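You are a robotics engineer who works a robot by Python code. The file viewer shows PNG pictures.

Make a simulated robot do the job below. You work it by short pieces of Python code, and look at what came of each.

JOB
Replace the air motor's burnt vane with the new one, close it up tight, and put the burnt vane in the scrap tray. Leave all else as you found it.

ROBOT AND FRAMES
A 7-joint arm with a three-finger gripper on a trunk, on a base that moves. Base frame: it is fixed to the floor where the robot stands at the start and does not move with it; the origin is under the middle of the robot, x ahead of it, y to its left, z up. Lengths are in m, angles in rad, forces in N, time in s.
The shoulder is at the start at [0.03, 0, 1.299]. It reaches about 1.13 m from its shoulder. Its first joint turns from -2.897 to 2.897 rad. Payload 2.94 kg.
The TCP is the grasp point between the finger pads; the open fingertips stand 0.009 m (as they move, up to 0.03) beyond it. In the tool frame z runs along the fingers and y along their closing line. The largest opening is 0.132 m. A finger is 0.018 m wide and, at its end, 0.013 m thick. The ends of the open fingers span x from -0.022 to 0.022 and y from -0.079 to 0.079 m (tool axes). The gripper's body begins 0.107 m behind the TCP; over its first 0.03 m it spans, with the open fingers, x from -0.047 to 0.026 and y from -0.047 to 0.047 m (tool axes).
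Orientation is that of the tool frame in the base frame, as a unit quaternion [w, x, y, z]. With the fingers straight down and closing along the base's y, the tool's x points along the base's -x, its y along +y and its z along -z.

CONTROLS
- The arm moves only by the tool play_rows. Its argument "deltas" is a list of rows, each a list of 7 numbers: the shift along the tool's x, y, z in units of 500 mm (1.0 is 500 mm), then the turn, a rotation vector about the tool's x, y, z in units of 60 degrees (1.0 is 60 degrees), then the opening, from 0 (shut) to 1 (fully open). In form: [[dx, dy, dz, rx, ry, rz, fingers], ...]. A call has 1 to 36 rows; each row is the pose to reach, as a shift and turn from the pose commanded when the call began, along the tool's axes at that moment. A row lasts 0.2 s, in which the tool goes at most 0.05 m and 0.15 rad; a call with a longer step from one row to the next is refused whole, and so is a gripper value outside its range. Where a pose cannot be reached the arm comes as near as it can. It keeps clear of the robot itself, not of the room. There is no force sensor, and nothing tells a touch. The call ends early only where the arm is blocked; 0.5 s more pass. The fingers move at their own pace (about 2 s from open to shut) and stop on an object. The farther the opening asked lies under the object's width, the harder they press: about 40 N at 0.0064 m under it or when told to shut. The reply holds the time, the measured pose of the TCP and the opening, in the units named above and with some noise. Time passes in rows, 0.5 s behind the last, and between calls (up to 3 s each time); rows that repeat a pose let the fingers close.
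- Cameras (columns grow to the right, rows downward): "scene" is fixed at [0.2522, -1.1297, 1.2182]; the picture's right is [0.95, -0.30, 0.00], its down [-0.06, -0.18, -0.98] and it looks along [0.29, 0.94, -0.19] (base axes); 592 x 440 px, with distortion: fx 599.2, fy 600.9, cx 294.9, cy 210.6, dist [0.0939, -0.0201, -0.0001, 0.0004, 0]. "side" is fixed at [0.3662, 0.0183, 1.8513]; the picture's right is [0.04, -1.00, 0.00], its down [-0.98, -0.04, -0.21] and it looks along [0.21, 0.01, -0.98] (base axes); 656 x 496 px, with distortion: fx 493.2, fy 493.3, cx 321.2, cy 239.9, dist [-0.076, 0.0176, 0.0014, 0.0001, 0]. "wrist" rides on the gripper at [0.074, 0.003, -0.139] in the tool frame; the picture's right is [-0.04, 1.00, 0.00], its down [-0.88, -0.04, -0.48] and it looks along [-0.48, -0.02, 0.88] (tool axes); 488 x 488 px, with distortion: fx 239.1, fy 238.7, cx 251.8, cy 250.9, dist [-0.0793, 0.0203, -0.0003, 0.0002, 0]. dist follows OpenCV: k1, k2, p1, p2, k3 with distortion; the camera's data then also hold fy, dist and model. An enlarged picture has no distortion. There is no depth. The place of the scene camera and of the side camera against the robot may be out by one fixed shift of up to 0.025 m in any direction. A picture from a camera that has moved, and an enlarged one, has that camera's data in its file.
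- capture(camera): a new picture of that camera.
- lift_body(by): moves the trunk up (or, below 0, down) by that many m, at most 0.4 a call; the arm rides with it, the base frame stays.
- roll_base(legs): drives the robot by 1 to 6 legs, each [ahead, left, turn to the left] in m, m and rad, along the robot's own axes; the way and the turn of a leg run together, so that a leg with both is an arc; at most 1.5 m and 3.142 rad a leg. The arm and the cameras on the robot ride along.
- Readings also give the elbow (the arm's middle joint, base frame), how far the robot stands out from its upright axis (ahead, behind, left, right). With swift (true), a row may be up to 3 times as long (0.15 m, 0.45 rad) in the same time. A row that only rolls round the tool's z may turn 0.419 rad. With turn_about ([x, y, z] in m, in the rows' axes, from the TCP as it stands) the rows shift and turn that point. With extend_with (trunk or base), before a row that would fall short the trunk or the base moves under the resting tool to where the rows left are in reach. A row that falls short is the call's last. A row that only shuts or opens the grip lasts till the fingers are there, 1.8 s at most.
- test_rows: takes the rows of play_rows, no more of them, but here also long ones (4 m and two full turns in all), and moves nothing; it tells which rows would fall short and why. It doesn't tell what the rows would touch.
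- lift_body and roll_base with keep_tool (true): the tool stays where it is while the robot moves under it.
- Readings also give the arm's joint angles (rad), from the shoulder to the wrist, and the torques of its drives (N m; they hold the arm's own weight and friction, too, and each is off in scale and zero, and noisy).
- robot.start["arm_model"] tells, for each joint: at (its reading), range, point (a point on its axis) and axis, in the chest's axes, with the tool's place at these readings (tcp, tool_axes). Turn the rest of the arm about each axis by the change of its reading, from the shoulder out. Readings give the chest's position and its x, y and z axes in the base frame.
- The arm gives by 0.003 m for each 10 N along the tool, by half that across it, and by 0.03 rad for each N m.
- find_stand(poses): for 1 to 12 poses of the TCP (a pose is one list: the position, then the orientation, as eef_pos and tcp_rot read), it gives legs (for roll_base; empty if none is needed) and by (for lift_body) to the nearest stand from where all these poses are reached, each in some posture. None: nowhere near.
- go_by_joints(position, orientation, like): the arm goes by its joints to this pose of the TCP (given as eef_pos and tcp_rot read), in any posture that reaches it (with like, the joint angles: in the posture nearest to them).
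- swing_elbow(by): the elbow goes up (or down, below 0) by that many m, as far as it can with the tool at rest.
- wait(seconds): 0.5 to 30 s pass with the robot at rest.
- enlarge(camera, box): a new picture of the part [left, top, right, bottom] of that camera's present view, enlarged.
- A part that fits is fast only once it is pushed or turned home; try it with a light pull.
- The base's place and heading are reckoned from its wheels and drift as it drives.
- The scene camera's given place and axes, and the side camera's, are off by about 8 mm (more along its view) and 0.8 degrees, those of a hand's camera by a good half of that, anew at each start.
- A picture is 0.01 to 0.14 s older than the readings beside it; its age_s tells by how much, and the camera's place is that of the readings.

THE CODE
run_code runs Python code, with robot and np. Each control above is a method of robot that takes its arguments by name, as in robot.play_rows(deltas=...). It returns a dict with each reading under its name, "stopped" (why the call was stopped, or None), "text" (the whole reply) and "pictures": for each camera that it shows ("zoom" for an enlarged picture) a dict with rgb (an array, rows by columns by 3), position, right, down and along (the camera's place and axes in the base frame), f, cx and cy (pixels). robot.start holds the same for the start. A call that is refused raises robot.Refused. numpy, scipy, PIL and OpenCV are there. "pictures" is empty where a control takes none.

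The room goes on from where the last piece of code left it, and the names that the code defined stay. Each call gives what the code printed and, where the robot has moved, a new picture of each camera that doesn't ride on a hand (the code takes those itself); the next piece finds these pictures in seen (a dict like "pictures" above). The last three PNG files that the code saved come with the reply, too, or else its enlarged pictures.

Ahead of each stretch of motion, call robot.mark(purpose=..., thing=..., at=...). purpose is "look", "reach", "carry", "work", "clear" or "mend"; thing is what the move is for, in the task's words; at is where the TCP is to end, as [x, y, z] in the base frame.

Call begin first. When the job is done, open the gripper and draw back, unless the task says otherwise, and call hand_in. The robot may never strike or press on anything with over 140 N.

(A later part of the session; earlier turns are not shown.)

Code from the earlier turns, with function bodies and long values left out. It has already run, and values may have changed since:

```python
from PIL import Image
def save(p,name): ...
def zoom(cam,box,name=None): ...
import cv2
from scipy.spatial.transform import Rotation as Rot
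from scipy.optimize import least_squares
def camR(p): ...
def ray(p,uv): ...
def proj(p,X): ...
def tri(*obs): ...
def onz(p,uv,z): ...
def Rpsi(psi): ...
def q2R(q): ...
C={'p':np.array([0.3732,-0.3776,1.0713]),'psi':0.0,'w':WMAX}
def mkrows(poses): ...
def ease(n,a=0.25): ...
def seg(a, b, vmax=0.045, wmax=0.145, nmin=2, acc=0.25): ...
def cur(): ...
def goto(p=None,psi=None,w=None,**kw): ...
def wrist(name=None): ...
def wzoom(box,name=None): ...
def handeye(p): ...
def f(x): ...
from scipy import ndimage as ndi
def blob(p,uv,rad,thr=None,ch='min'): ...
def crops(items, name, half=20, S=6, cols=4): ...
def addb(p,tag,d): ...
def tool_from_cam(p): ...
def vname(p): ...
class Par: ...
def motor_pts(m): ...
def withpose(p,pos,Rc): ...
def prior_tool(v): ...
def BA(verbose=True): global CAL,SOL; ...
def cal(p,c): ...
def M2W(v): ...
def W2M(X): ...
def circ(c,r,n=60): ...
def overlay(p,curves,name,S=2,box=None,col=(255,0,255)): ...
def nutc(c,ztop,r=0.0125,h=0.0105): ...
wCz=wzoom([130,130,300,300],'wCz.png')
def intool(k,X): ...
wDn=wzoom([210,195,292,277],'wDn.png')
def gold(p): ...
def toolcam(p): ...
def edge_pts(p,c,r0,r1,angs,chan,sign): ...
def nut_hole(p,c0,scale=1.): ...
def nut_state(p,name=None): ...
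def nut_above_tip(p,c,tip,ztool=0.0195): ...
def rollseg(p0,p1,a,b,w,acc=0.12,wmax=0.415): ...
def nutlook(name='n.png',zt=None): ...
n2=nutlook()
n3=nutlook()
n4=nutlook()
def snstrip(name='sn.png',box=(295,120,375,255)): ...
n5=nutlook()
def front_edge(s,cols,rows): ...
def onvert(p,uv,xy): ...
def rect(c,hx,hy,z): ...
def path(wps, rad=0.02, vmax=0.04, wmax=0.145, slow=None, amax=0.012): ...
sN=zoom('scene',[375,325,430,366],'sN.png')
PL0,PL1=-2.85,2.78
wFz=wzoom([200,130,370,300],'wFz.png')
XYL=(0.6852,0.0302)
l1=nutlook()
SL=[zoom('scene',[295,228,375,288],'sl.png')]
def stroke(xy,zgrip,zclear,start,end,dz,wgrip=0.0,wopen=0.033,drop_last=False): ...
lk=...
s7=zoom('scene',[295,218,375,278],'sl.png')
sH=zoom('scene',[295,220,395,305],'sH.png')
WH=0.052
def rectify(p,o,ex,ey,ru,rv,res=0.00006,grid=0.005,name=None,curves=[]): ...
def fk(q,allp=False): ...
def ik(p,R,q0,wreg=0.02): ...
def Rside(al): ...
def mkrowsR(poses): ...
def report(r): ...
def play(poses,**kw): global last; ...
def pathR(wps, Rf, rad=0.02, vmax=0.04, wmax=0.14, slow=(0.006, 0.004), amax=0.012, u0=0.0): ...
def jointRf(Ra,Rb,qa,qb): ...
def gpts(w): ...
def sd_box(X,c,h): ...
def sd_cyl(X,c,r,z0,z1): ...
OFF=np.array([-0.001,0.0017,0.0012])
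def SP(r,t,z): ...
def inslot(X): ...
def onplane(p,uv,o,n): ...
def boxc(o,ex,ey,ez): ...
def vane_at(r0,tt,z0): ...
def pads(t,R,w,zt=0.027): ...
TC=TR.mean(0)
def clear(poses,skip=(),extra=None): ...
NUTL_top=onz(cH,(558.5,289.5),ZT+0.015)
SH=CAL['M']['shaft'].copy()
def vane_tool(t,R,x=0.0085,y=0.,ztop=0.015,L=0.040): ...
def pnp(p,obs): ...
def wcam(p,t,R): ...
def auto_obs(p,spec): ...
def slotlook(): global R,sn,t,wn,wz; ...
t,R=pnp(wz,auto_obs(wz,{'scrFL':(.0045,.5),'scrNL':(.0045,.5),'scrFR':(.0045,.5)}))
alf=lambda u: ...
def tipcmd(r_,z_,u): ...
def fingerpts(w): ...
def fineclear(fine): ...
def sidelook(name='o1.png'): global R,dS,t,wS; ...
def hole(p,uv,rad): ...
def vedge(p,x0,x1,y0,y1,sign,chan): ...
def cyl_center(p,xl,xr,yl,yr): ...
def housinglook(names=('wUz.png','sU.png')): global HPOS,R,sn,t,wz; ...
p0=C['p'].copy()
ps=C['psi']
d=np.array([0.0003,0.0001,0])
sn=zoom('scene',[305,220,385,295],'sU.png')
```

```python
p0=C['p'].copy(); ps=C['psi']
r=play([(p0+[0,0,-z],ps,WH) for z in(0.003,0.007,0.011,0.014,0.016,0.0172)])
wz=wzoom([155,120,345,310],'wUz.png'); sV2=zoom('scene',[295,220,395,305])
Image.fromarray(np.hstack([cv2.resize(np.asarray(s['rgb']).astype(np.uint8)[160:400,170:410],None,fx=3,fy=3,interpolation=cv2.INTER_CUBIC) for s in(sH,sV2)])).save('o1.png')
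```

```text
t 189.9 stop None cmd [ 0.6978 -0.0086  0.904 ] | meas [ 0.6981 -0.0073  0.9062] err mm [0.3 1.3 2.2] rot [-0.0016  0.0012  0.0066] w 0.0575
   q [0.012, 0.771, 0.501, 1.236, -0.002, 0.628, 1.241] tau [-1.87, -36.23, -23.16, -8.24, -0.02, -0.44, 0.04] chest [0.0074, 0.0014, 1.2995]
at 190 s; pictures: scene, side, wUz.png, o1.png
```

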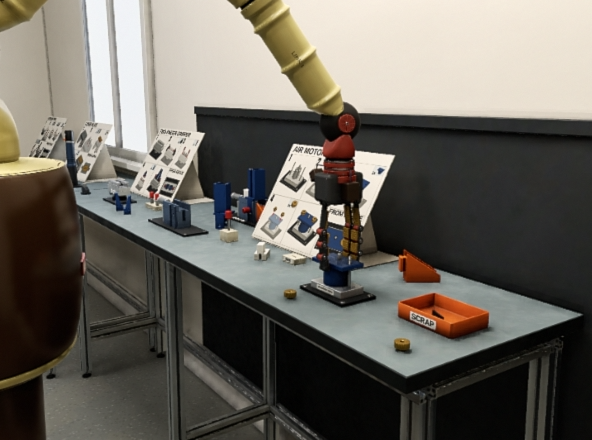

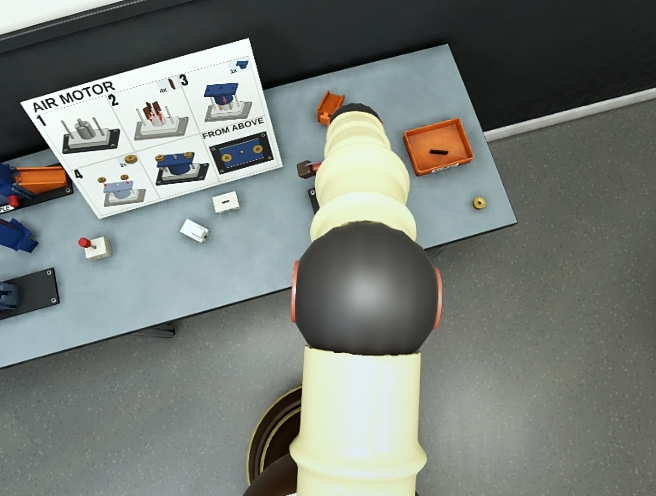

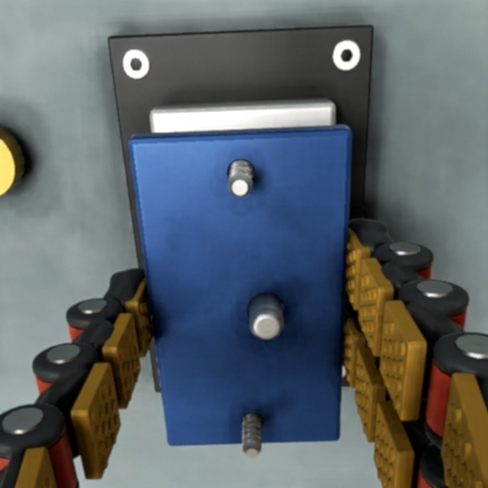

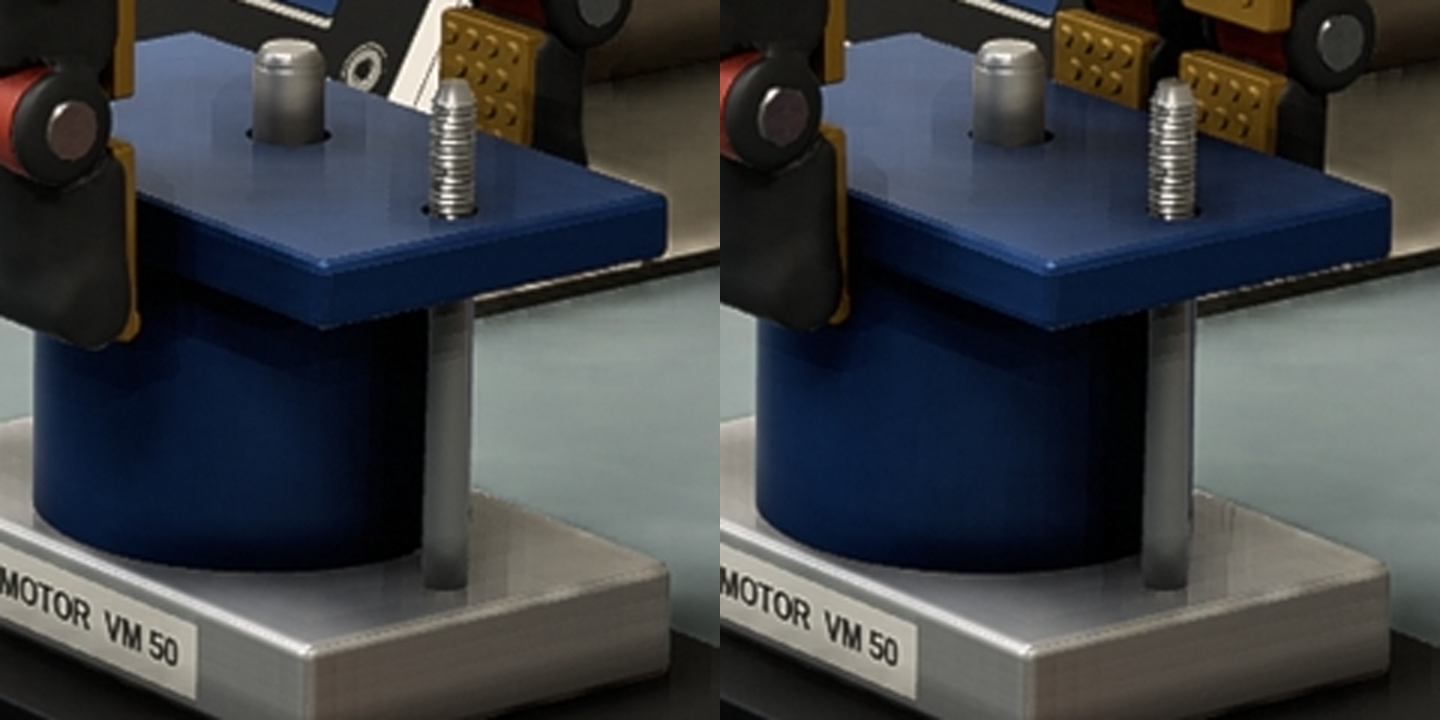

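```python
gN=np.array([NUTL_top[0],NUTL_top[1],0.8478])-np.array([-0.0008,0.0013,0]); PN=1.25
p0=C['p'].copy(); ps=C['psi']; Cw=C['w']; C['w']=0.072
rest=path([(p0+[0,0,0.028],ps,0.072),(p0+[-0.004,0,0.058],ps+0.2,0.072),([gN[0]+0.004,gN[1],0.955],0.5,0.05),(gN+[0,0,0.03],PN,0.04),(gN,PN,0.04)],rad=[0.008,0.02,0.04,0.01],slow=(0.006,0.003))
C['w']=Cw
def clear2(poses,extra=None):
    best={}
    for i,(p,R,w) in enumerate(poses):
        R=R if np.ndim(R)==2 else Rpsi(R); G=gpts(max(w,0.004)); G[:,2]-=0.0022
        if extra is not None: G=np.vstack([G,extra])
        X=np.array(p)+OFF+G@R.T; Mx=W2M(X); Mx[:,2]=X[:,2]; tc=W2M(TC)
        D={'table':sd_box(Mx,[0.15,0.6,0.8],[0.297,0.95,0.0206]),'plate':sd_box(Mx,[0,0,0.82],[.0445,.0715,.008]),'motor':sd_box(Mx,[0,0,0.86],[.029,.05,.0341]),'shaft':sd_cyl(X,SH,.0045,.83,.9054),
           'studL':sd_cyl(X,CAL['M']['studL'],.003,.83,.9107),'studR':sd_cyl(X,CAL['M']['studR'],.003,.83,.9107),'tray':sd_box(Mx,[tc[0],tc[1],0.83],[.05,.066,.02])}
        for k,d in D.items():
            if k not in best or d.min()<best[k][0]: best[k]=(float(d.min()),i)
    print({k:(round(v[0]*1e3,1),v[1]) for k,v in best.items() if v[0]<0.06})
print(len(rest)); clear2(rest)
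robot.mark(purpose='reach',thing="air motor's left nut",at=[float(NUTL_top[0]),float(NUTL_top[1]),0.849])
r=play([(p0,ps,0.072)]+rest)
wn=wzoom([200,185,302,287],'wn.png'); sn=zoom('scene',[255,235,385,320],'sn.png')
```

```text
22
{'table': (0.6, 21), 'plate': (18.8, 20), 'motor': (6.4, 0), 'shaft': (26.6, 1), 'studL': (21.8, 7), 'studR': (36.6, 0)}
t 195.5 stop None cmd [ 0.5957 -0.0056  0.8478] | meas [ 0.5953 -0.0043  0.8495] err mm [-0.4  1.3  1.7] rot [-0.004   0.0021  0.0014] w 0.0408
   q [0.009, 0.67, 0.658, 1.429, -0.005, 0.38, -1.253] tau [-1.08, -31.03, -19.36, -6.12, -0.22, 0.08, 0.07] chest [0.007, 0.0011, 1.2997]
at 196 s; pictures: scene, side, wn.png, sn.png
```

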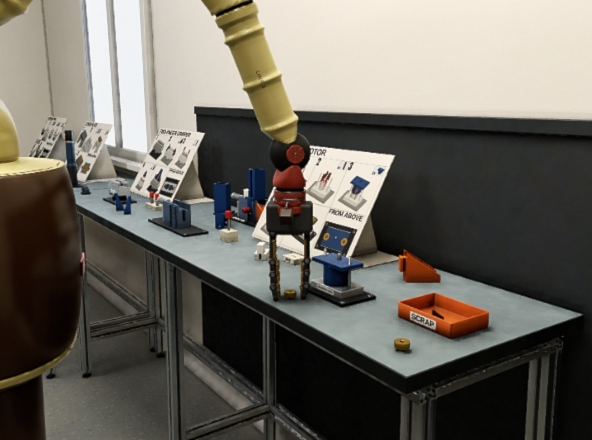

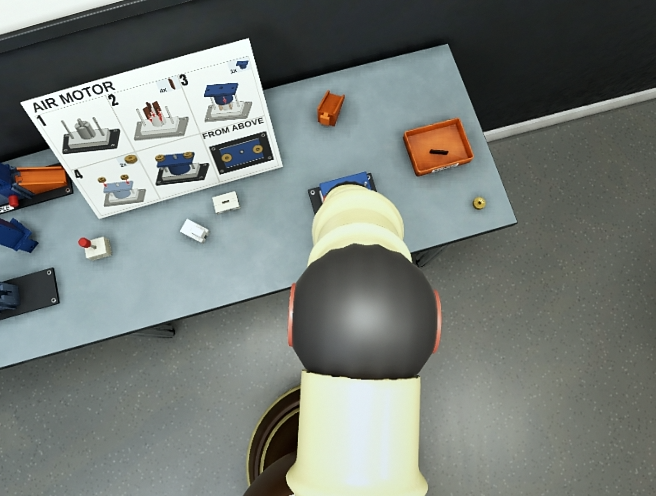

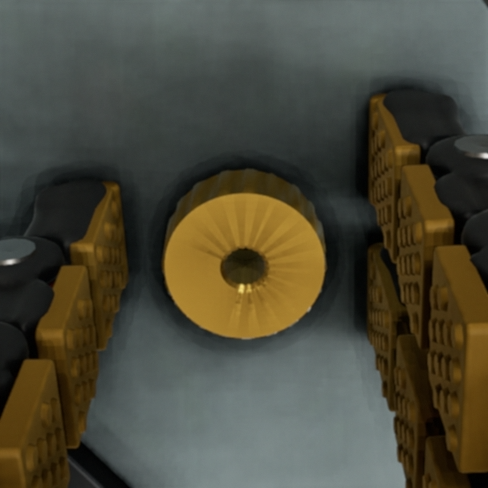

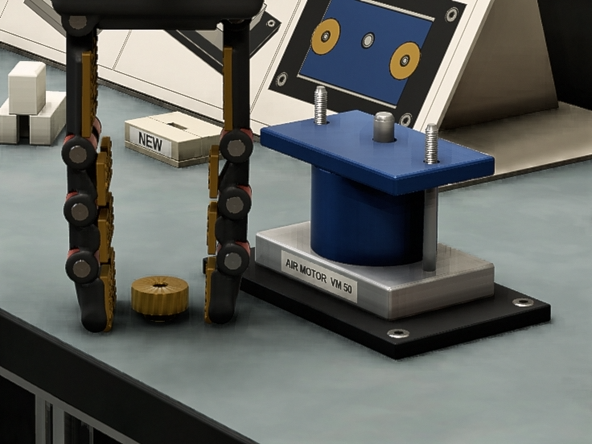

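```python
zt=prior_tool(wn)[0][2]-0.8356
Xn=onz(toolcam(wn),(245,266),zt); print('nut in tool',Xn*1e3)
assert abs(Xn[0])<0.0015 and abs(Xn[1])<0.002
WN=0.022; p0=C['p'].copy()
hovL=np.array([XYL[0],XYL[1],0.9107+0.004+0.0287-0.0015]); print(hovL)
Cw=C['w']; C['w']=WN
rest=path([(p0+[0,0,0.025],PN,WN),(p0+[0.012,0.005,0.108],2.1,WN),([hovL[0],hovL[1],0.962],PL1,WN),(hovL,PL1,WN)],rad=[0.01,0.035,0.012],vmax=0.03,amax=0.007,slow=(0.004,0.002))
C['w']=Cw
print(len(rest)); clear2(rest[1:],extra=np.array([[0,0,0.029]]))
robot.mark(purpose='carry',thing="air motor's left nut",at=[0.6837,0.032,0.928])
r=play([(p0,PN,WN)]+rest)
wV=wrist('wV.png'); wn=wzoom([210,195,292,277],'wn.png'); sn=zoom('scene',[295,218,375,278],'sn.png')
```

```text
nut in tool [-0.3937 -0.083  14.0299]
[0.6852 0.0302 0.9419]
16
{'table': (19.5, 0), 'plate': (29.1, 0), 'motor': (20.0, 14), 'shaft': (10.4, 14), 'studL': (3.4, 14), 'studR': (44.3, 14)}
t 200.1 stop None cmd [0.6852 0.0302 0.9419] | meas [0.6847 0.0316 0.9428] err mm [-0.5  1.4  0.9] rot [ 0.0039 -0.0007 -0.0022] w 0.0239
   q [-0.045, 0.677, 0.515, 1.295, 0.007, 0.646, -2.738] tau [0.23, -36.7, -23.13, -9.02, 0.09, -0.1, 0.14] chest [0.0081, 0.0014, 1.2993]
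at 200 s; pictures: scene, side, wV.png, wn.png, sn.png
```

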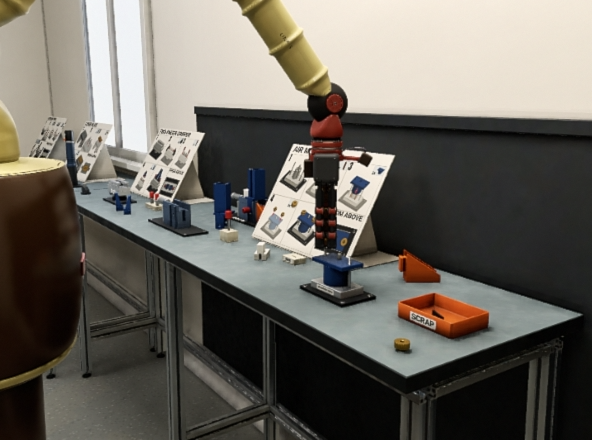

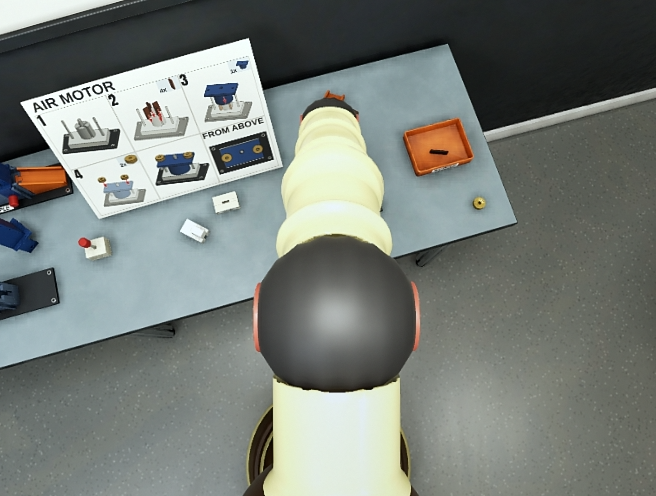

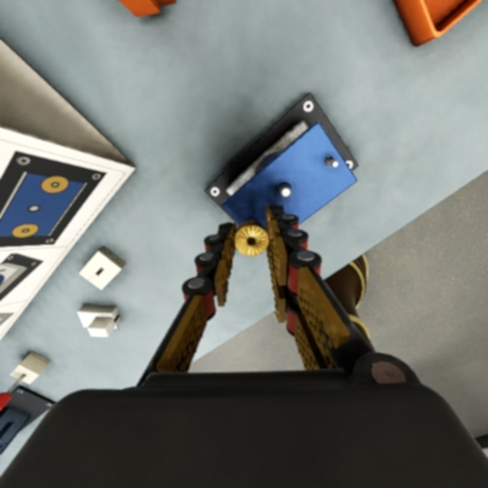

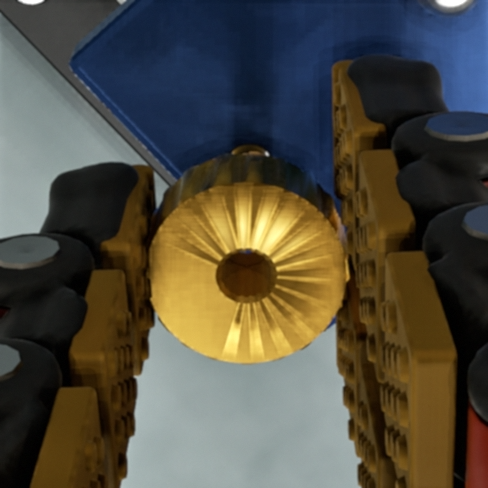

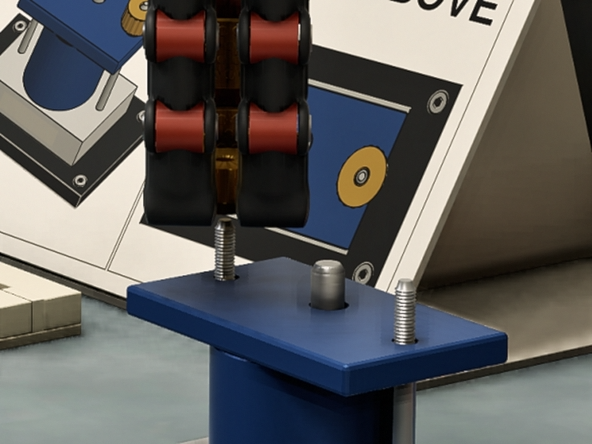

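```python
def nutalign(stud,box,spec,hole_uv,ztop):
    global t,R,wz
    wz=wzoom(box,'wz.png'); t,R=pnp(wz,auto_obs(wz,spec))
    N=onz(toolcam(wn),hole_uv,ztop); B=t+R@np.array([N[0],N[1],ztop+0.015]); S=CAL['M'][stud]
    print('nut in tool',N*1e3,'boss-stud mm',(B-S)*1e3,'true-cmd',(t-C['p'])*1e3,'tilt',Rot.from_matrix(R@C['R'].T).as_rotvec())
    return B-S
e=nutalign('studL',[195,85,365,255],{'scrFL':(.0045,.5),'scrFR':(.0045,.5),'studR':(.0018,.8)},(247.5,274.5),0.014)
Image.fromarray(np.hstack([cv2.resize(np.asarray(s['rgb']).astype(np.uint8)[120:290,180:270],None,fx=5,fy=5,interpolation=cv2.INTER_CUBIC) for s in(s7,sn)])).save('o1.png')
```

```text
pnp [ 0.04 -0.05  0.28] [-0.0002 -0.0001 -0.0001] res [-0.1  0.   0.2 -0.1 -0.1  0. ]
nut in tool [-0.8751  0.217  14.    ] boss-stud mm [-0.0854 -0.1309  3.3355] true-cmd [-0.7482  1.3907  1.0723] tilt [ 0.0033 -0.0011 -0.0024]
at 200 s; pictures: wz.png, o1.png
```

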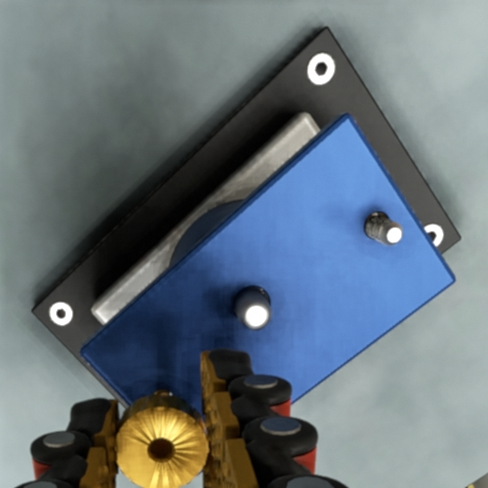

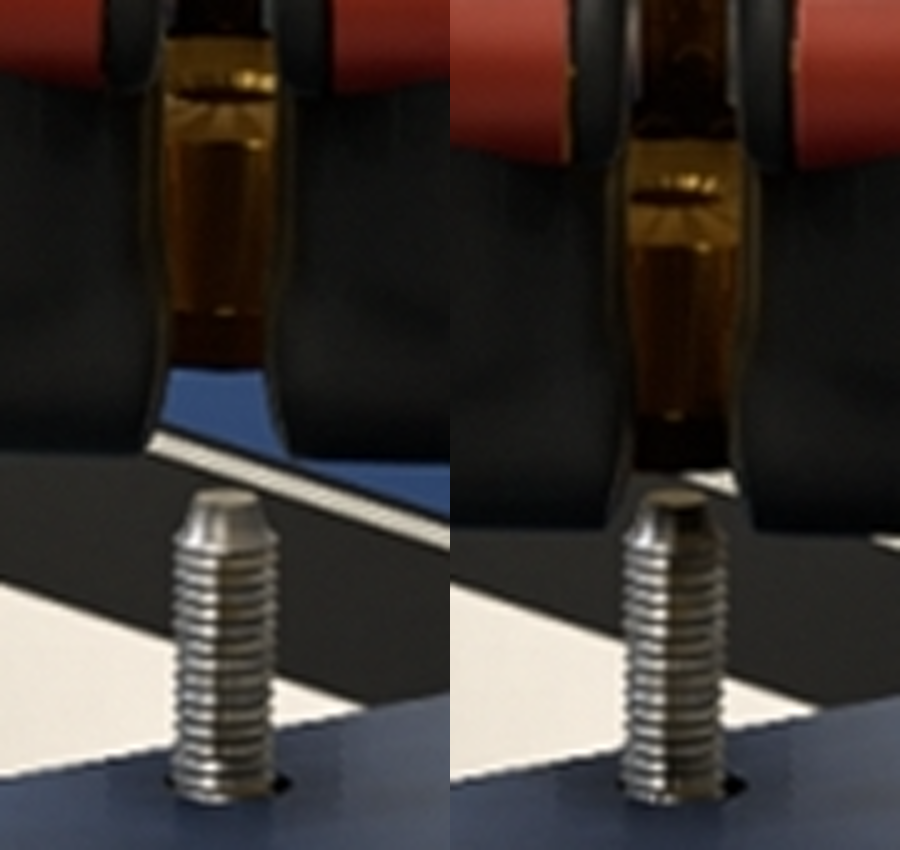

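```python
robot.mark(purpose='work',thing="air motor's left nut",at=[0.6837,0.032,0.922])
p0=C['p'].copy()
r=play([(p0+[0,0,-z],PL1,WN) for z in(0.002,0.0045,0.007,0.010,0.013,0.0155,0.017)])
def sgap(): return zoom('scene',[295,228,375,288])
def strip(lst,box=(185,90,265,230),name='strip.png',S=3):
    Image.fromarray(np.hstack([cv2.resize(np.asarray(s['rgb']).astype(np.uint8)[box[1]:box[3],box[0]:box[2]],None,fx=S,fy=S,interpolation=cv2.INTER_CUBIC) for s in lst])).save(name)
wn=wzoom([210,195,292,277],'wn.png'); g0=sgap(); strip([SL[3],SL[4],SL[5],g0])
```

```text
t 201.7 stop None cmd [0.6852 0.0302 0.9249] | meas [0.6849 0.031  0.9279] err mm [-0.3  0.8  3. ] rot [ 0.0036 -0.0027 -0.0046] w 0.0239
   q [-0.045, 0.702, 0.522, 1.283, 0.005, 0.627, -2.733] tau [-0.91, -33.5, -21.03, -7.74, 0.04, 0.17, -0.12] chest [0.0078, 0.0011, 1.2993]
at 202 s; pictures: scene, side, wn.png, strip.png
```

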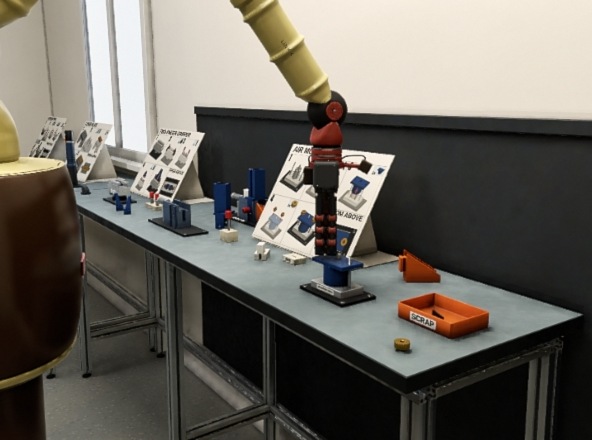

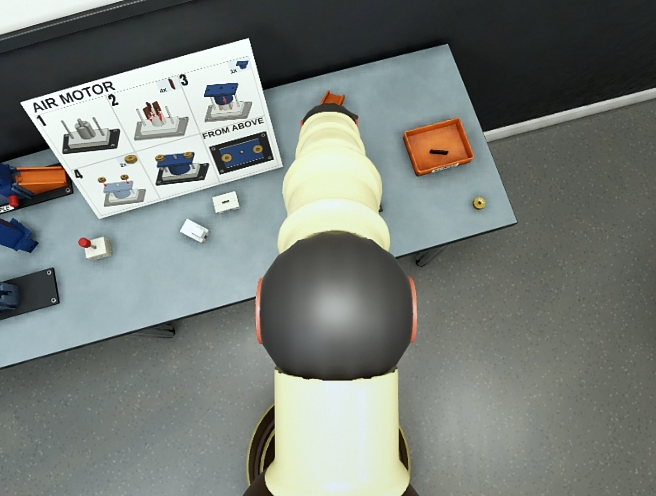

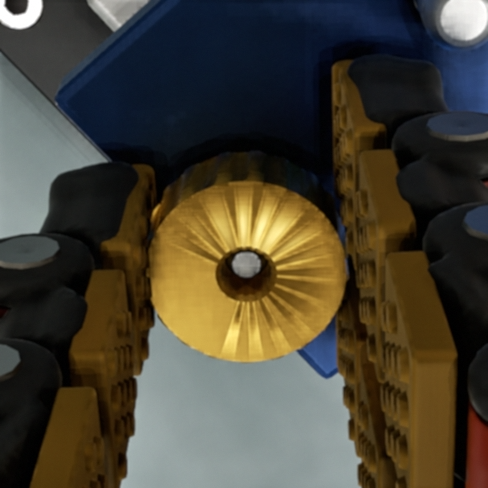

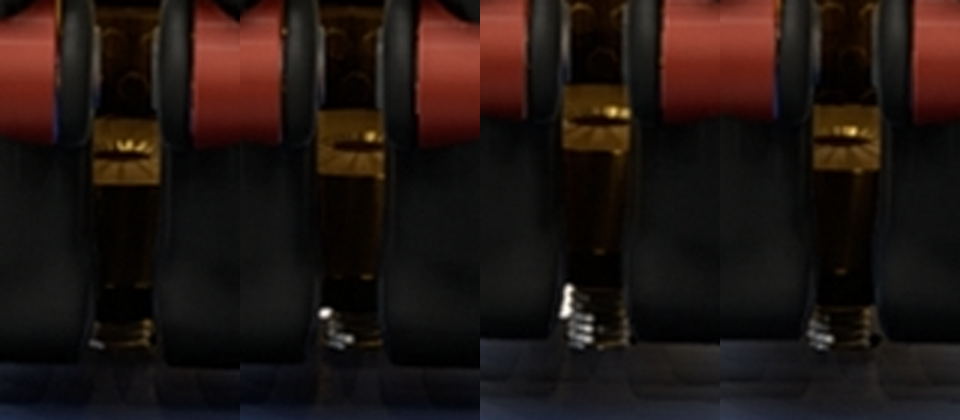

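```python
def turn(p,a,b,w,dz=0.):
    sg=np.sign(b-a); P=np.array(p)+[0,0,dz]; n=int(np.ceil((abs(b-a)-0.34)/0.415))
    return [(P,a+sg*0.14,w)]+[(P,ps,w) for ps in np.linspace(a+sg*0.14,b-sg*0.2,n+1)[1:]]+[(P,b,w)]
def nuth(name='wn.png'):
    # nut's top above the stud's tip, from the rim and the tip in the wrist picture
    p=wzoom([210,195,292,277],name); im=np.asarray(p['rgb']).astype(float); tc=toolcam(p)
    g=im.min(2).copy(); m=np.zeros_like(g,bool); m[225:300,215:285]=True; sat=im.max(2)-im.min(2)
    k=(g>70)&(sat<45)&m; lab,n=ndi.label(ndi.binary_opening(k,iterations=2)); 
    if n==0: print('no tip'); return p
    i=np.argmax(np.bincount(lab.ravel())[1:])+1; yy,xx=np.nonzero(lab==i); tip=blob(p,(xx.mean(),yy.mean()),15,0.6)
    ch=im[...,0]-im[...,2]; e=edge_pts(p,(249,265),60,115,np.radians(np.linspace(55,125,30)),ch,-1)
    zt=prior_tool(p)[0][2]-CAL['M']['studL'][2]; T=onz(tc,tip,zt)
    s=least_squares(lambda x:[np.linalg.norm(onz(tc,q,x[0])[:2]-T[:2])-0.0125 for q in e],[zt],x_scale=1e-3,loss='soft_l1',f_scale=1e-4)
    print('tip',tip.round(1),'tip in tool',(T*1e3).round(2),'nut top above tip mm',round((zt-s.x[0])*1e3,2)); return p
nuth()
r=play(turn(C['p'],PL1,PL0,WN,-0.0004))
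wn=nuth(); g1=sgap(); save(g1,'sn.png')
```

```text
tip [245.8 263.7] tip in tool [-0.97 -0.01 17.41] nut top above tip mm 3.35
t 205.1 stop None cmd [0.6852 0.0302 0.9245] | meas [0.685  0.0313 0.9264] err mm [-0.2  1.1  1.9] rot [ 0.004   0.0006 -0.0047] w 0.0239
   q [-0.045, 0.7, 0.532, 1.272, 0.009, 0.63, 2.892] tau [-0.17, -33.66, -20.81, -8.49, -0.08, 0.29, -0.18] chest [0.008, 0.0015, 1.2993]
tip [245.5 269.4] tip in tool [-1.18 -0.05 16.16] nut top above tip mm 2.44
at 205 s; pictures: scene, side, wn.png, sn.png
```

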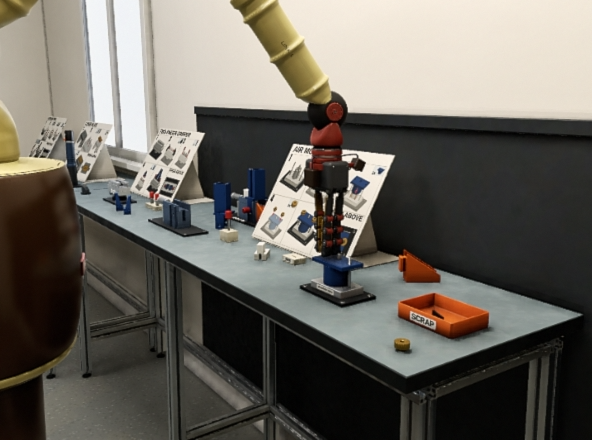

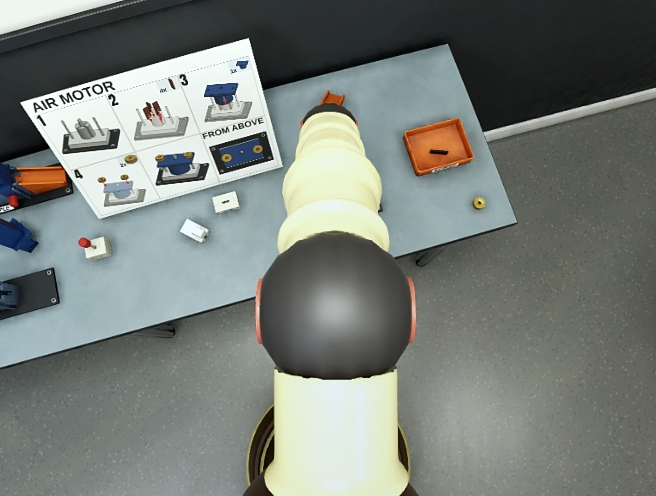

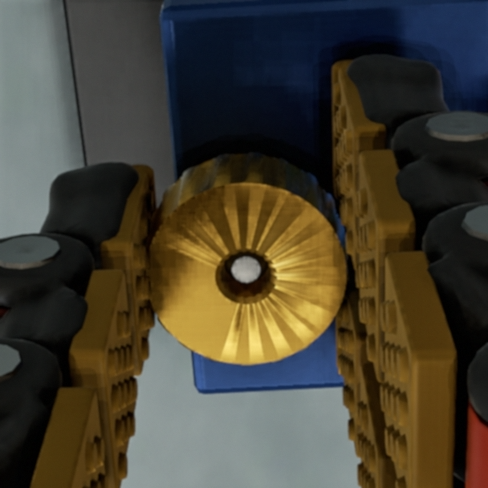

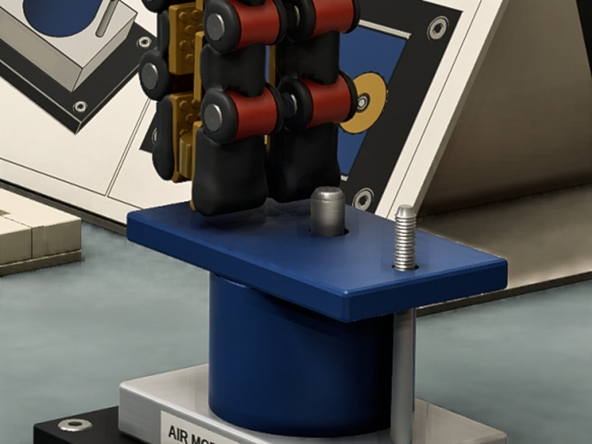

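```python
for k in range(2,6):
    r=play(stroke(XYL,0.9245,0.935,PL1,PL0,-0.001,wgrip=WN))
    wn=nuth()
    if r['stopped'] or abs(r['joint torques'][6])>0.4: break
g5=sgap(); save(g5,'sn.png')
```

```text
t 213.3 stop None cmd [0.6852 0.0302 0.9235] | meas [0.6843 0.0327 0.925 ] err mm [-0.9  2.5  1.5] rot [ 0.002   0.0003 -0.0004] w 0.0239
   q [-0.047, 0.698, 0.546, 1.255, 0.003, 0.637, 2.896] tau [1.03, -36.77, -24.08, -10.41, -0.06, -0.79, 0.12] chest [0.0076, 0.0015, 1.2993]
tip [248.7 274.1] tip in tool [-0.48  0.38 13.3 ] nut top above tip mm 1.49
t 221.8 stop None cmd [0.6852 0.0302 0.9235] | meas [0.6844 0.0329 0.9253] err mm [-0.8  2.7  1.8] rot [ 0.0037  0.0026 -0.0047] w 0.0239
   q [-0.047, 0.695, 0.553, 1.25, 0.007, 0.639, 2.897] tau [1.34, -34.42, -21.17, -8.07, -0.61, 0.02, -0.02] chest [0.0078, 0.0019, 1.2993]
tip [249.8 273.8] tip in tool [-0.94  0.5  14.31] nut top above tip mm 0.73
t 230.5 stop None cmd [0.6852 0.0302 0.9235] | meas [0.6838 0.033  0.9253] err mm [-1.4  2.8  1.8] rot [-0.0012  0.0079 -0.0027] w 0.0239
   q [-0.047, 0.705, 0.534, 1.262, 0.002, 0.641, 2.899] tau [1.53, -35.79, -22.12, -9.42, -0.42, -0.84, -0.09] chest [0.0069, 0.0016, 1.3006]
tip [251.6 270. ] tip in tool [-0.48  0.75 14.43] nut top above tip mm -0.3
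t 238.7 stop None cmd [0.6852 0.0302 0.9235] | meas [0.6846 0.0322 0.9242] err mm [-0.6  2.   0.7] rot [-0.0012  0.0079 -0.0047] w 0.0246
   q [-0.049, 0.7, 0.548, 1.251, 0.0, 0.646, 2.902] tau [0.33, -36.77, -23.06, -9.34, -0.14, -0.86, 0.0] chest [0.007, 0.0013, 1.3006]
tip [251.7 268.4] tip in tool [ 0.16  0.79 13.55] nut top above tip mm -1.33
at 239 s; pictures: scene, side, wn.png, sn.png
```

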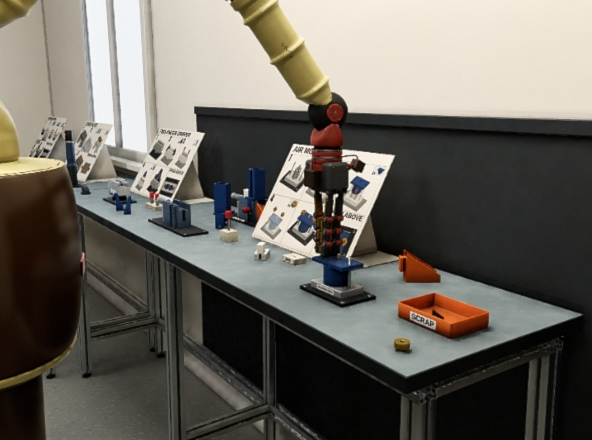

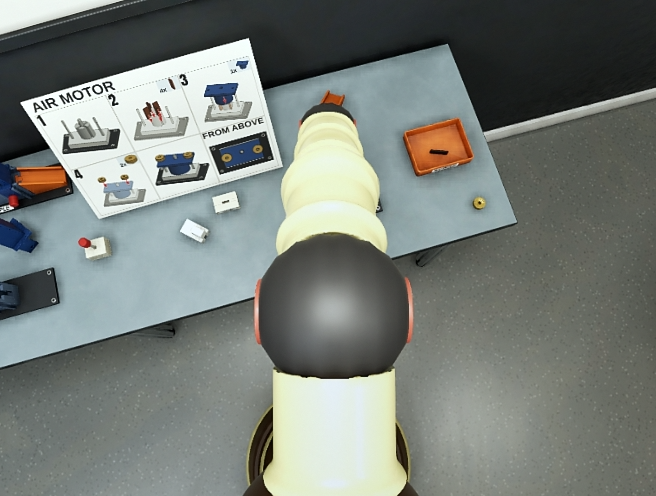

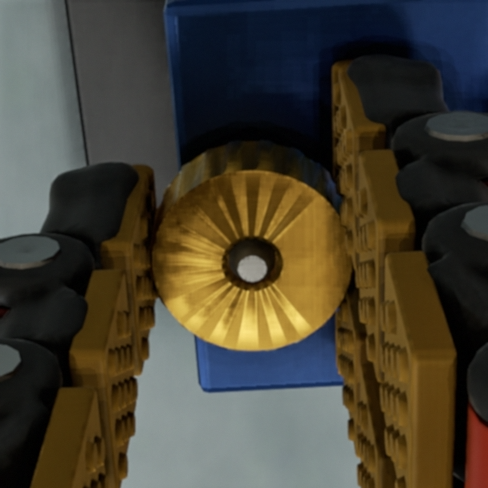

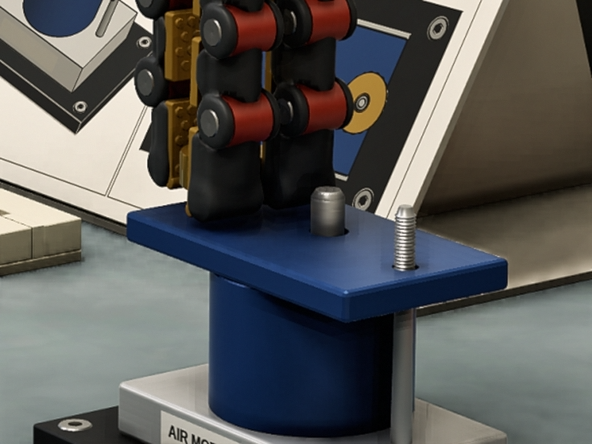

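```python
def nuth_p(p,c0=(249,265),sc=1.0):
    im=np.asarray(p['rgb']).astype(float); tc=toolcam(p)
    g=im.min(2).copy(); m=np.zeros_like(g,bool); m[int(c0[1]-40*sc):int(c0[1]+35*sc),int(c0[0]-35*sc):int(c0[0]+35*sc)]=True; sat=im.max(2)-im.min(2)
    k=(g>70)&(sat<45)&m; lab,n=ndi.label(ndi.binary_opening(k,iterations=2))
    i=np.argmax(np.bincount(lab.ravel())[1:])+1; yy,xx=np.nonzero(lab==i); tip=blob(p,(xx.mean(),yy.mean()),15*sc,0.6)
    ch=im[...,0]-im[...,2]; e=edge_pts(p,c0,60*sc,115*sc,np.radians(np.linspace(55,125,30)),ch,-1)
    zt=prior_tool(p)[0][2]-CAL['M']['studL'][2]; T=onz(tc,tip,zt)
    s=least_squares(lambda x:[np.linalg.norm(onz(tc,q,x[0])[:2]-T[:2])-0.0125 for q in e],[zt],x_scale=1e-3,loss='soft_l1',f_scale=1e-4)
    return round((zt-s.x[0])*1e3,2)
print('L orig',nuth_p(wFz,(147,313),0.48),'L after 1',nuth_p(l1),'L after 5',nuth_p(lk),'R orig',nuth_p(wCz,(348,308),0.48),'R after 1..5',[nuth_p(x,(250,250)) for x in(wDn,n2,n3,n4,n5)],'now',nuth_p(wn))
```

```text
L orig -1.61 L after 1 -0.93 L after 5 2.72 R orig -1.62 R after 1..5 [np.float64(-0.72), np.float64(0.16), np.float64(1.04), np.float64(2.1), np.float64(3.05)] now -1.33
at 239 s; pictures: none, as the robot has not moved
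```

```python
poses=stroke(XYL,0.9238,0.935,PL1,PL1-2.7,-0.0003,wgrip=0.0)
r=play(poses); wa=nuth()
```

```text
t 245.7 stop None cmd [0.6852 0.0302 0.9235] | meas [0.6855 0.0314 0.9247] err mm [0.3 1.2 1.2] rot [ 0.0001 -0.002   0.002 ] w 0.0239
   q [-0.047, 0.693, 0.559, 1.251, 0.003, 0.635, -0.037] tau [-1.31, -36.37, -22.72, -8.54, 0.13, 0.13, -0.05] chest [0.0085, 0.0022, 1.2996]
tip [250.5 264.6] tip in tool [ 0.78  0.66 13.39] nut top above tip mm -1.48
at 246 s; pictures: scene, side, wn.png
```

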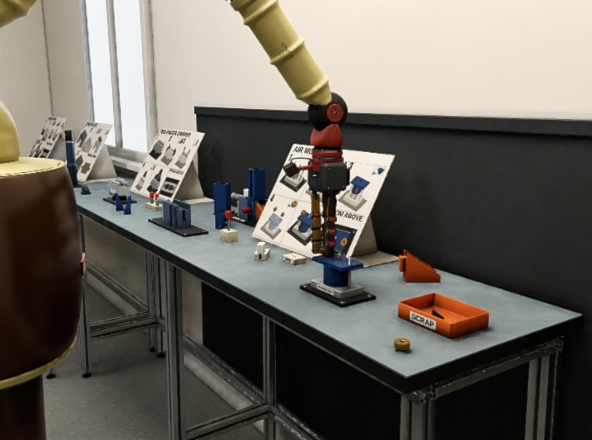

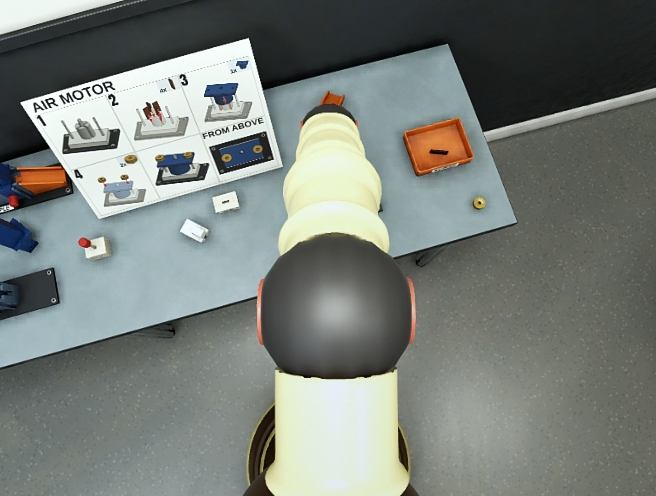

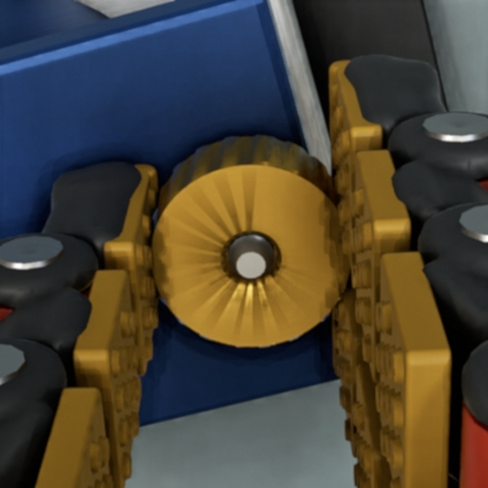

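```python
def slowturn(da,w=0.0,step=0.14):
    n=int(np.ceil(abs(da)/step)); return play([(C['p'].copy(),C['psi']+da*(i+1)/n,w) for i in range(n)])
TW=[wa]
for i in range(3):
    r=slowturn(-0.7); TW.append(nuth())
    if r['stopped'] or abs(r['joint torques'][6])>0.3: break
Image.fromarray(np.hstack([np.asarray(s['rgb']).astype(np.uint8)[110:380,120:380] for s in TW])).save('strip.png')
```

```text
t 247.0 stop None cmd [0.6852 0.0302 0.9235] | meas [0.685  0.0313 0.925 ] err mm [-0.2  1.1  1.5] rot [ 0.0019 -0.0006 -0.002 ] w 0.0239
   q [-0.047, 0.691, 0.559, 1.251, 0.002, 0.634, 0.667] tau [-2.7, -36.35, -23.63, -9.04, 0.52, -0.16, -0.07] chest [0.0082, 0.0017, 1.2996]
tip [250.5 265. ] tip in tool [ 0.84  0.66 13.13] nut top above tip mm -1.65
t 248.3 stop None cmd [0.6852 0.0302 0.9235] | meas [0.6835 0.0311 0.9237] err mm [-1.7  0.9  0.2] rot [ 0.0016 -0.0012  0.003 ] w 0.0239
   q [-0.047, 0.689, 0.56, 1.253, 0.0, 0.632, 1.365] tau [-2.24, -37.41, -24.58, -11.17, 0.21, -0.43, 0.11] chest [0.0081, 0.002, 1.2996]
tip [250.3 265.3] tip in tool [ 0.8   0.64 13.15] nut top above tip mm -1.74
t 249.6 stop None cmd [0.6852 0.0302 0.9235] | meas [0.6847 0.0327 0.9247] err mm [-0.5  2.5  1.2] rot [-0.0011  0.0017  0.0073] w 0.0239
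   q [-0.049, 0.693, 0.559, 1.25, -0.002, 0.639, 2.061] tau [0.96, -37.76, -26.13, -11.53, 0.17, -0.84, 0.34] chest [0.0071, 0.0025, 1.2997]
tip [252.  271.7] tip in tool [-0.33  0.81 13.63] nut top above tip mm -1.82
at 250 s; pictures: scene, side, wn.png, strip.png
```

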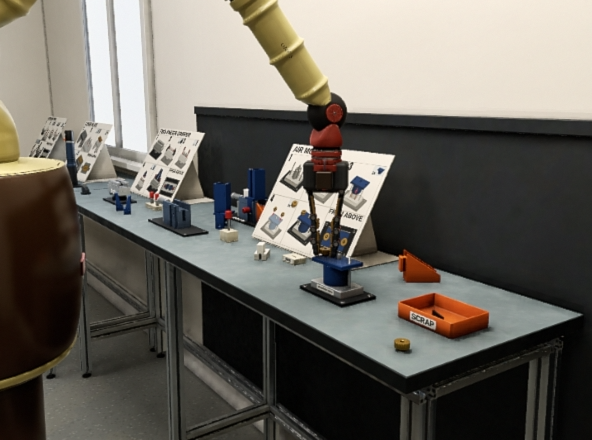

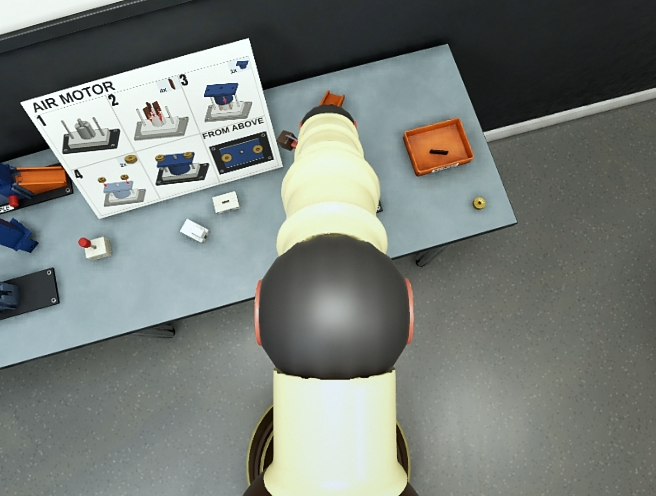

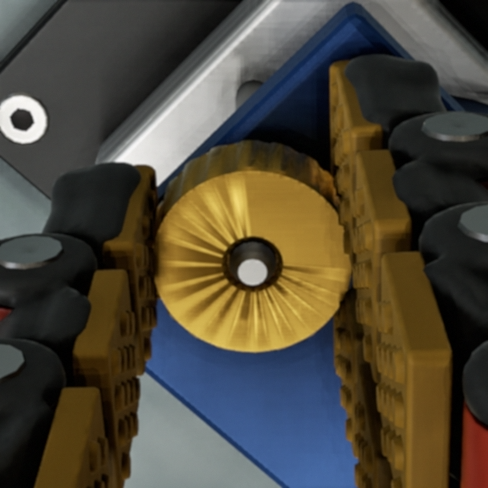

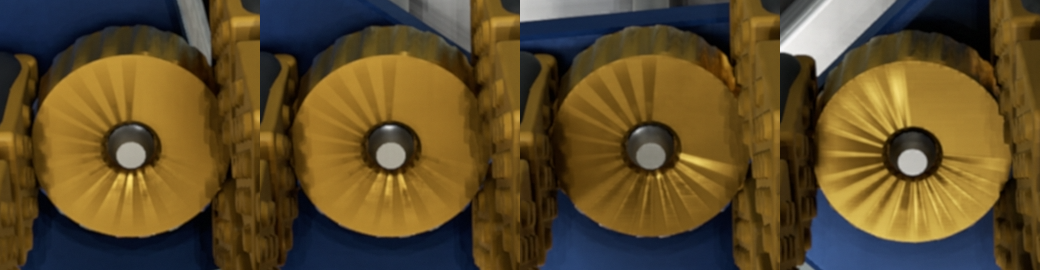

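```python
r=slowturn(-0.4,step=0.1); TW.append(nuth())
Image.fromarray(np.hstack([np.asarray(s['rgb']).astype(np.uint8)[110:380,120:380] for s in TW[-3:]])).resize((1560,540),Image.BICUBIC).save('strip.png')
```

```text
t 250.8 stop None cmd [0.6852 0.0302 0.9235] | meas [0.6849 0.0321 0.9242] err mm [-0.3  1.9  0.7] rot [0.0037 0.0014 0.0067] w 0.0239
   q [-0.047, 0.691, 0.56, 1.251, 0.009, 0.634, 2.452] tau [1.91, -38.12, -23.78, -9.76, -0.17, 0.37, 0.37] chest [0.0083, 0.0028, 1.3]
tip [246.7 283.6] tip in tool [-1.8   0.08 13.3 ] nut top above tip mm -1.77
at 251 s; pictures: scene, side, wn.png, strip.png
```

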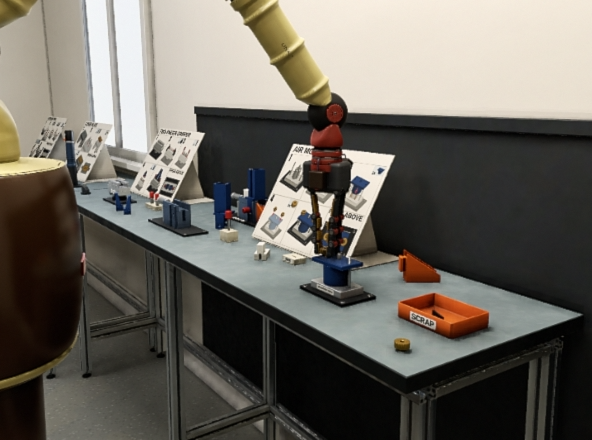

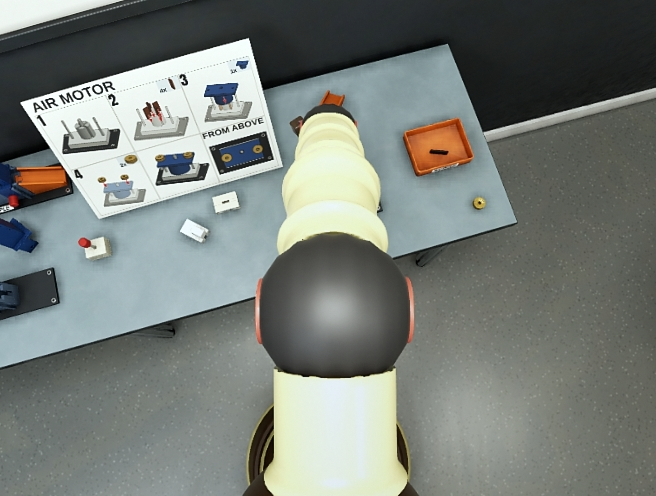

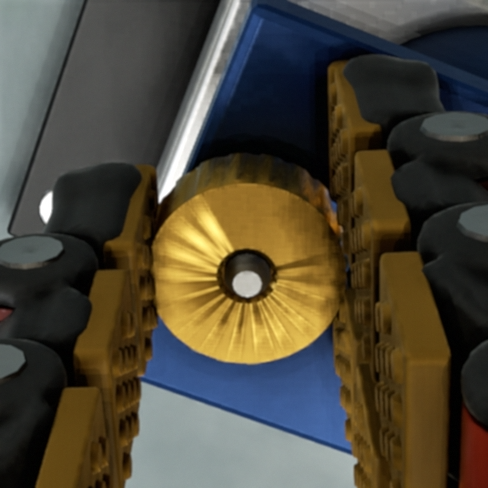

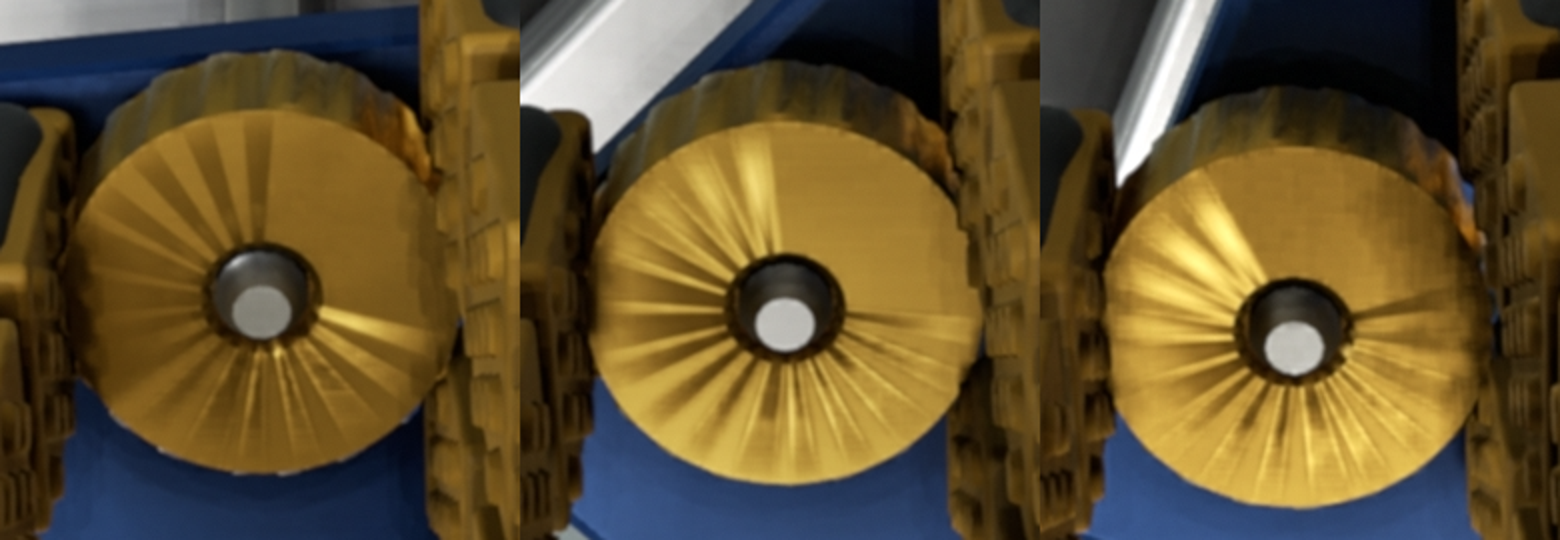

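```python
zN2=zoom('side',[450,178,508,222]); sN2=zoom('scene',[375,325,430,366])
print('moved?',np.abs(np.asarray(sN2['rgb']).astype(float)-np.asarray(sN['rgb'])).mean())
NUTR_top,e=tri((cal(zN2,'side'),(333.5,283)),(cal(sN2,'scene'),(292,176))); print(NUTR_top,e)
gN=np.array([NUTR_top[0],NUTR_top[1],0.8495])-np.array([-0.001,0.0010,0]); PN=0.4
p0=C['p'].copy(); ps=C['psi']; Cw=C['w']; C['w']=0.034
rest=path([(p0+[0,0,0.02],ps,0.034),(p0+[0,-0.015,0.045],ps+0.25,0.036),([gN[0],gN[1]+0.03,0.95],PN-0.5,0.044),(gN+[0,0,0.03],PN,0.044),(gN+[0,0,0.004],PN,0.044)],rad=[0.006,0.02,0.05,0.01],slow=(0.006,0.003))
C['w']=Cw
print(len(rest)); clear2(rest)
robot.mark(purpose='reach',thing="air motor's right nut",at=[float(NUTR_top[0]),float(NUTR_top[1]),0.849])
r=play([(p0,ps,0.034)]+rest)
wn=wzoom([200,185,302,287],'wn.png'); sn=zoom('scene',[370,310,440,365],'sn.png'); sM=zoom('scene',[290,235,390,310],'sM.png')
```

```text
moved? 2.03093042366691
[ 0.6993 -0.2969  0.8351] [0.0001, 0.0001]
24
{'table': (6.3, 23), 'motor': (14.1, 0), 'shaft': (6.9, 0), 'studL': (13.6, 0), 'studR': (25.7, 7)}
t 257.4 stop None cmd [ 0.7003 -0.2979  0.8535] | meas [ 0.6988 -0.2976  0.8547] err mm [-1.5  0.3  1.2] rot [ 0.002   0.0004 -0.0032] w 0.0438
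   q [0.421, 1.007, 0.443, 0.949, 0.005, 0.737, -0.82] tau [0.16, -41.24, -23.92, -9.07, -0.06, -0.05, 0.03] chest [0.0087, -0.002, 1.299]
at 257 s; pictures: scene, side, wn.png, sn.png, sM.png
```

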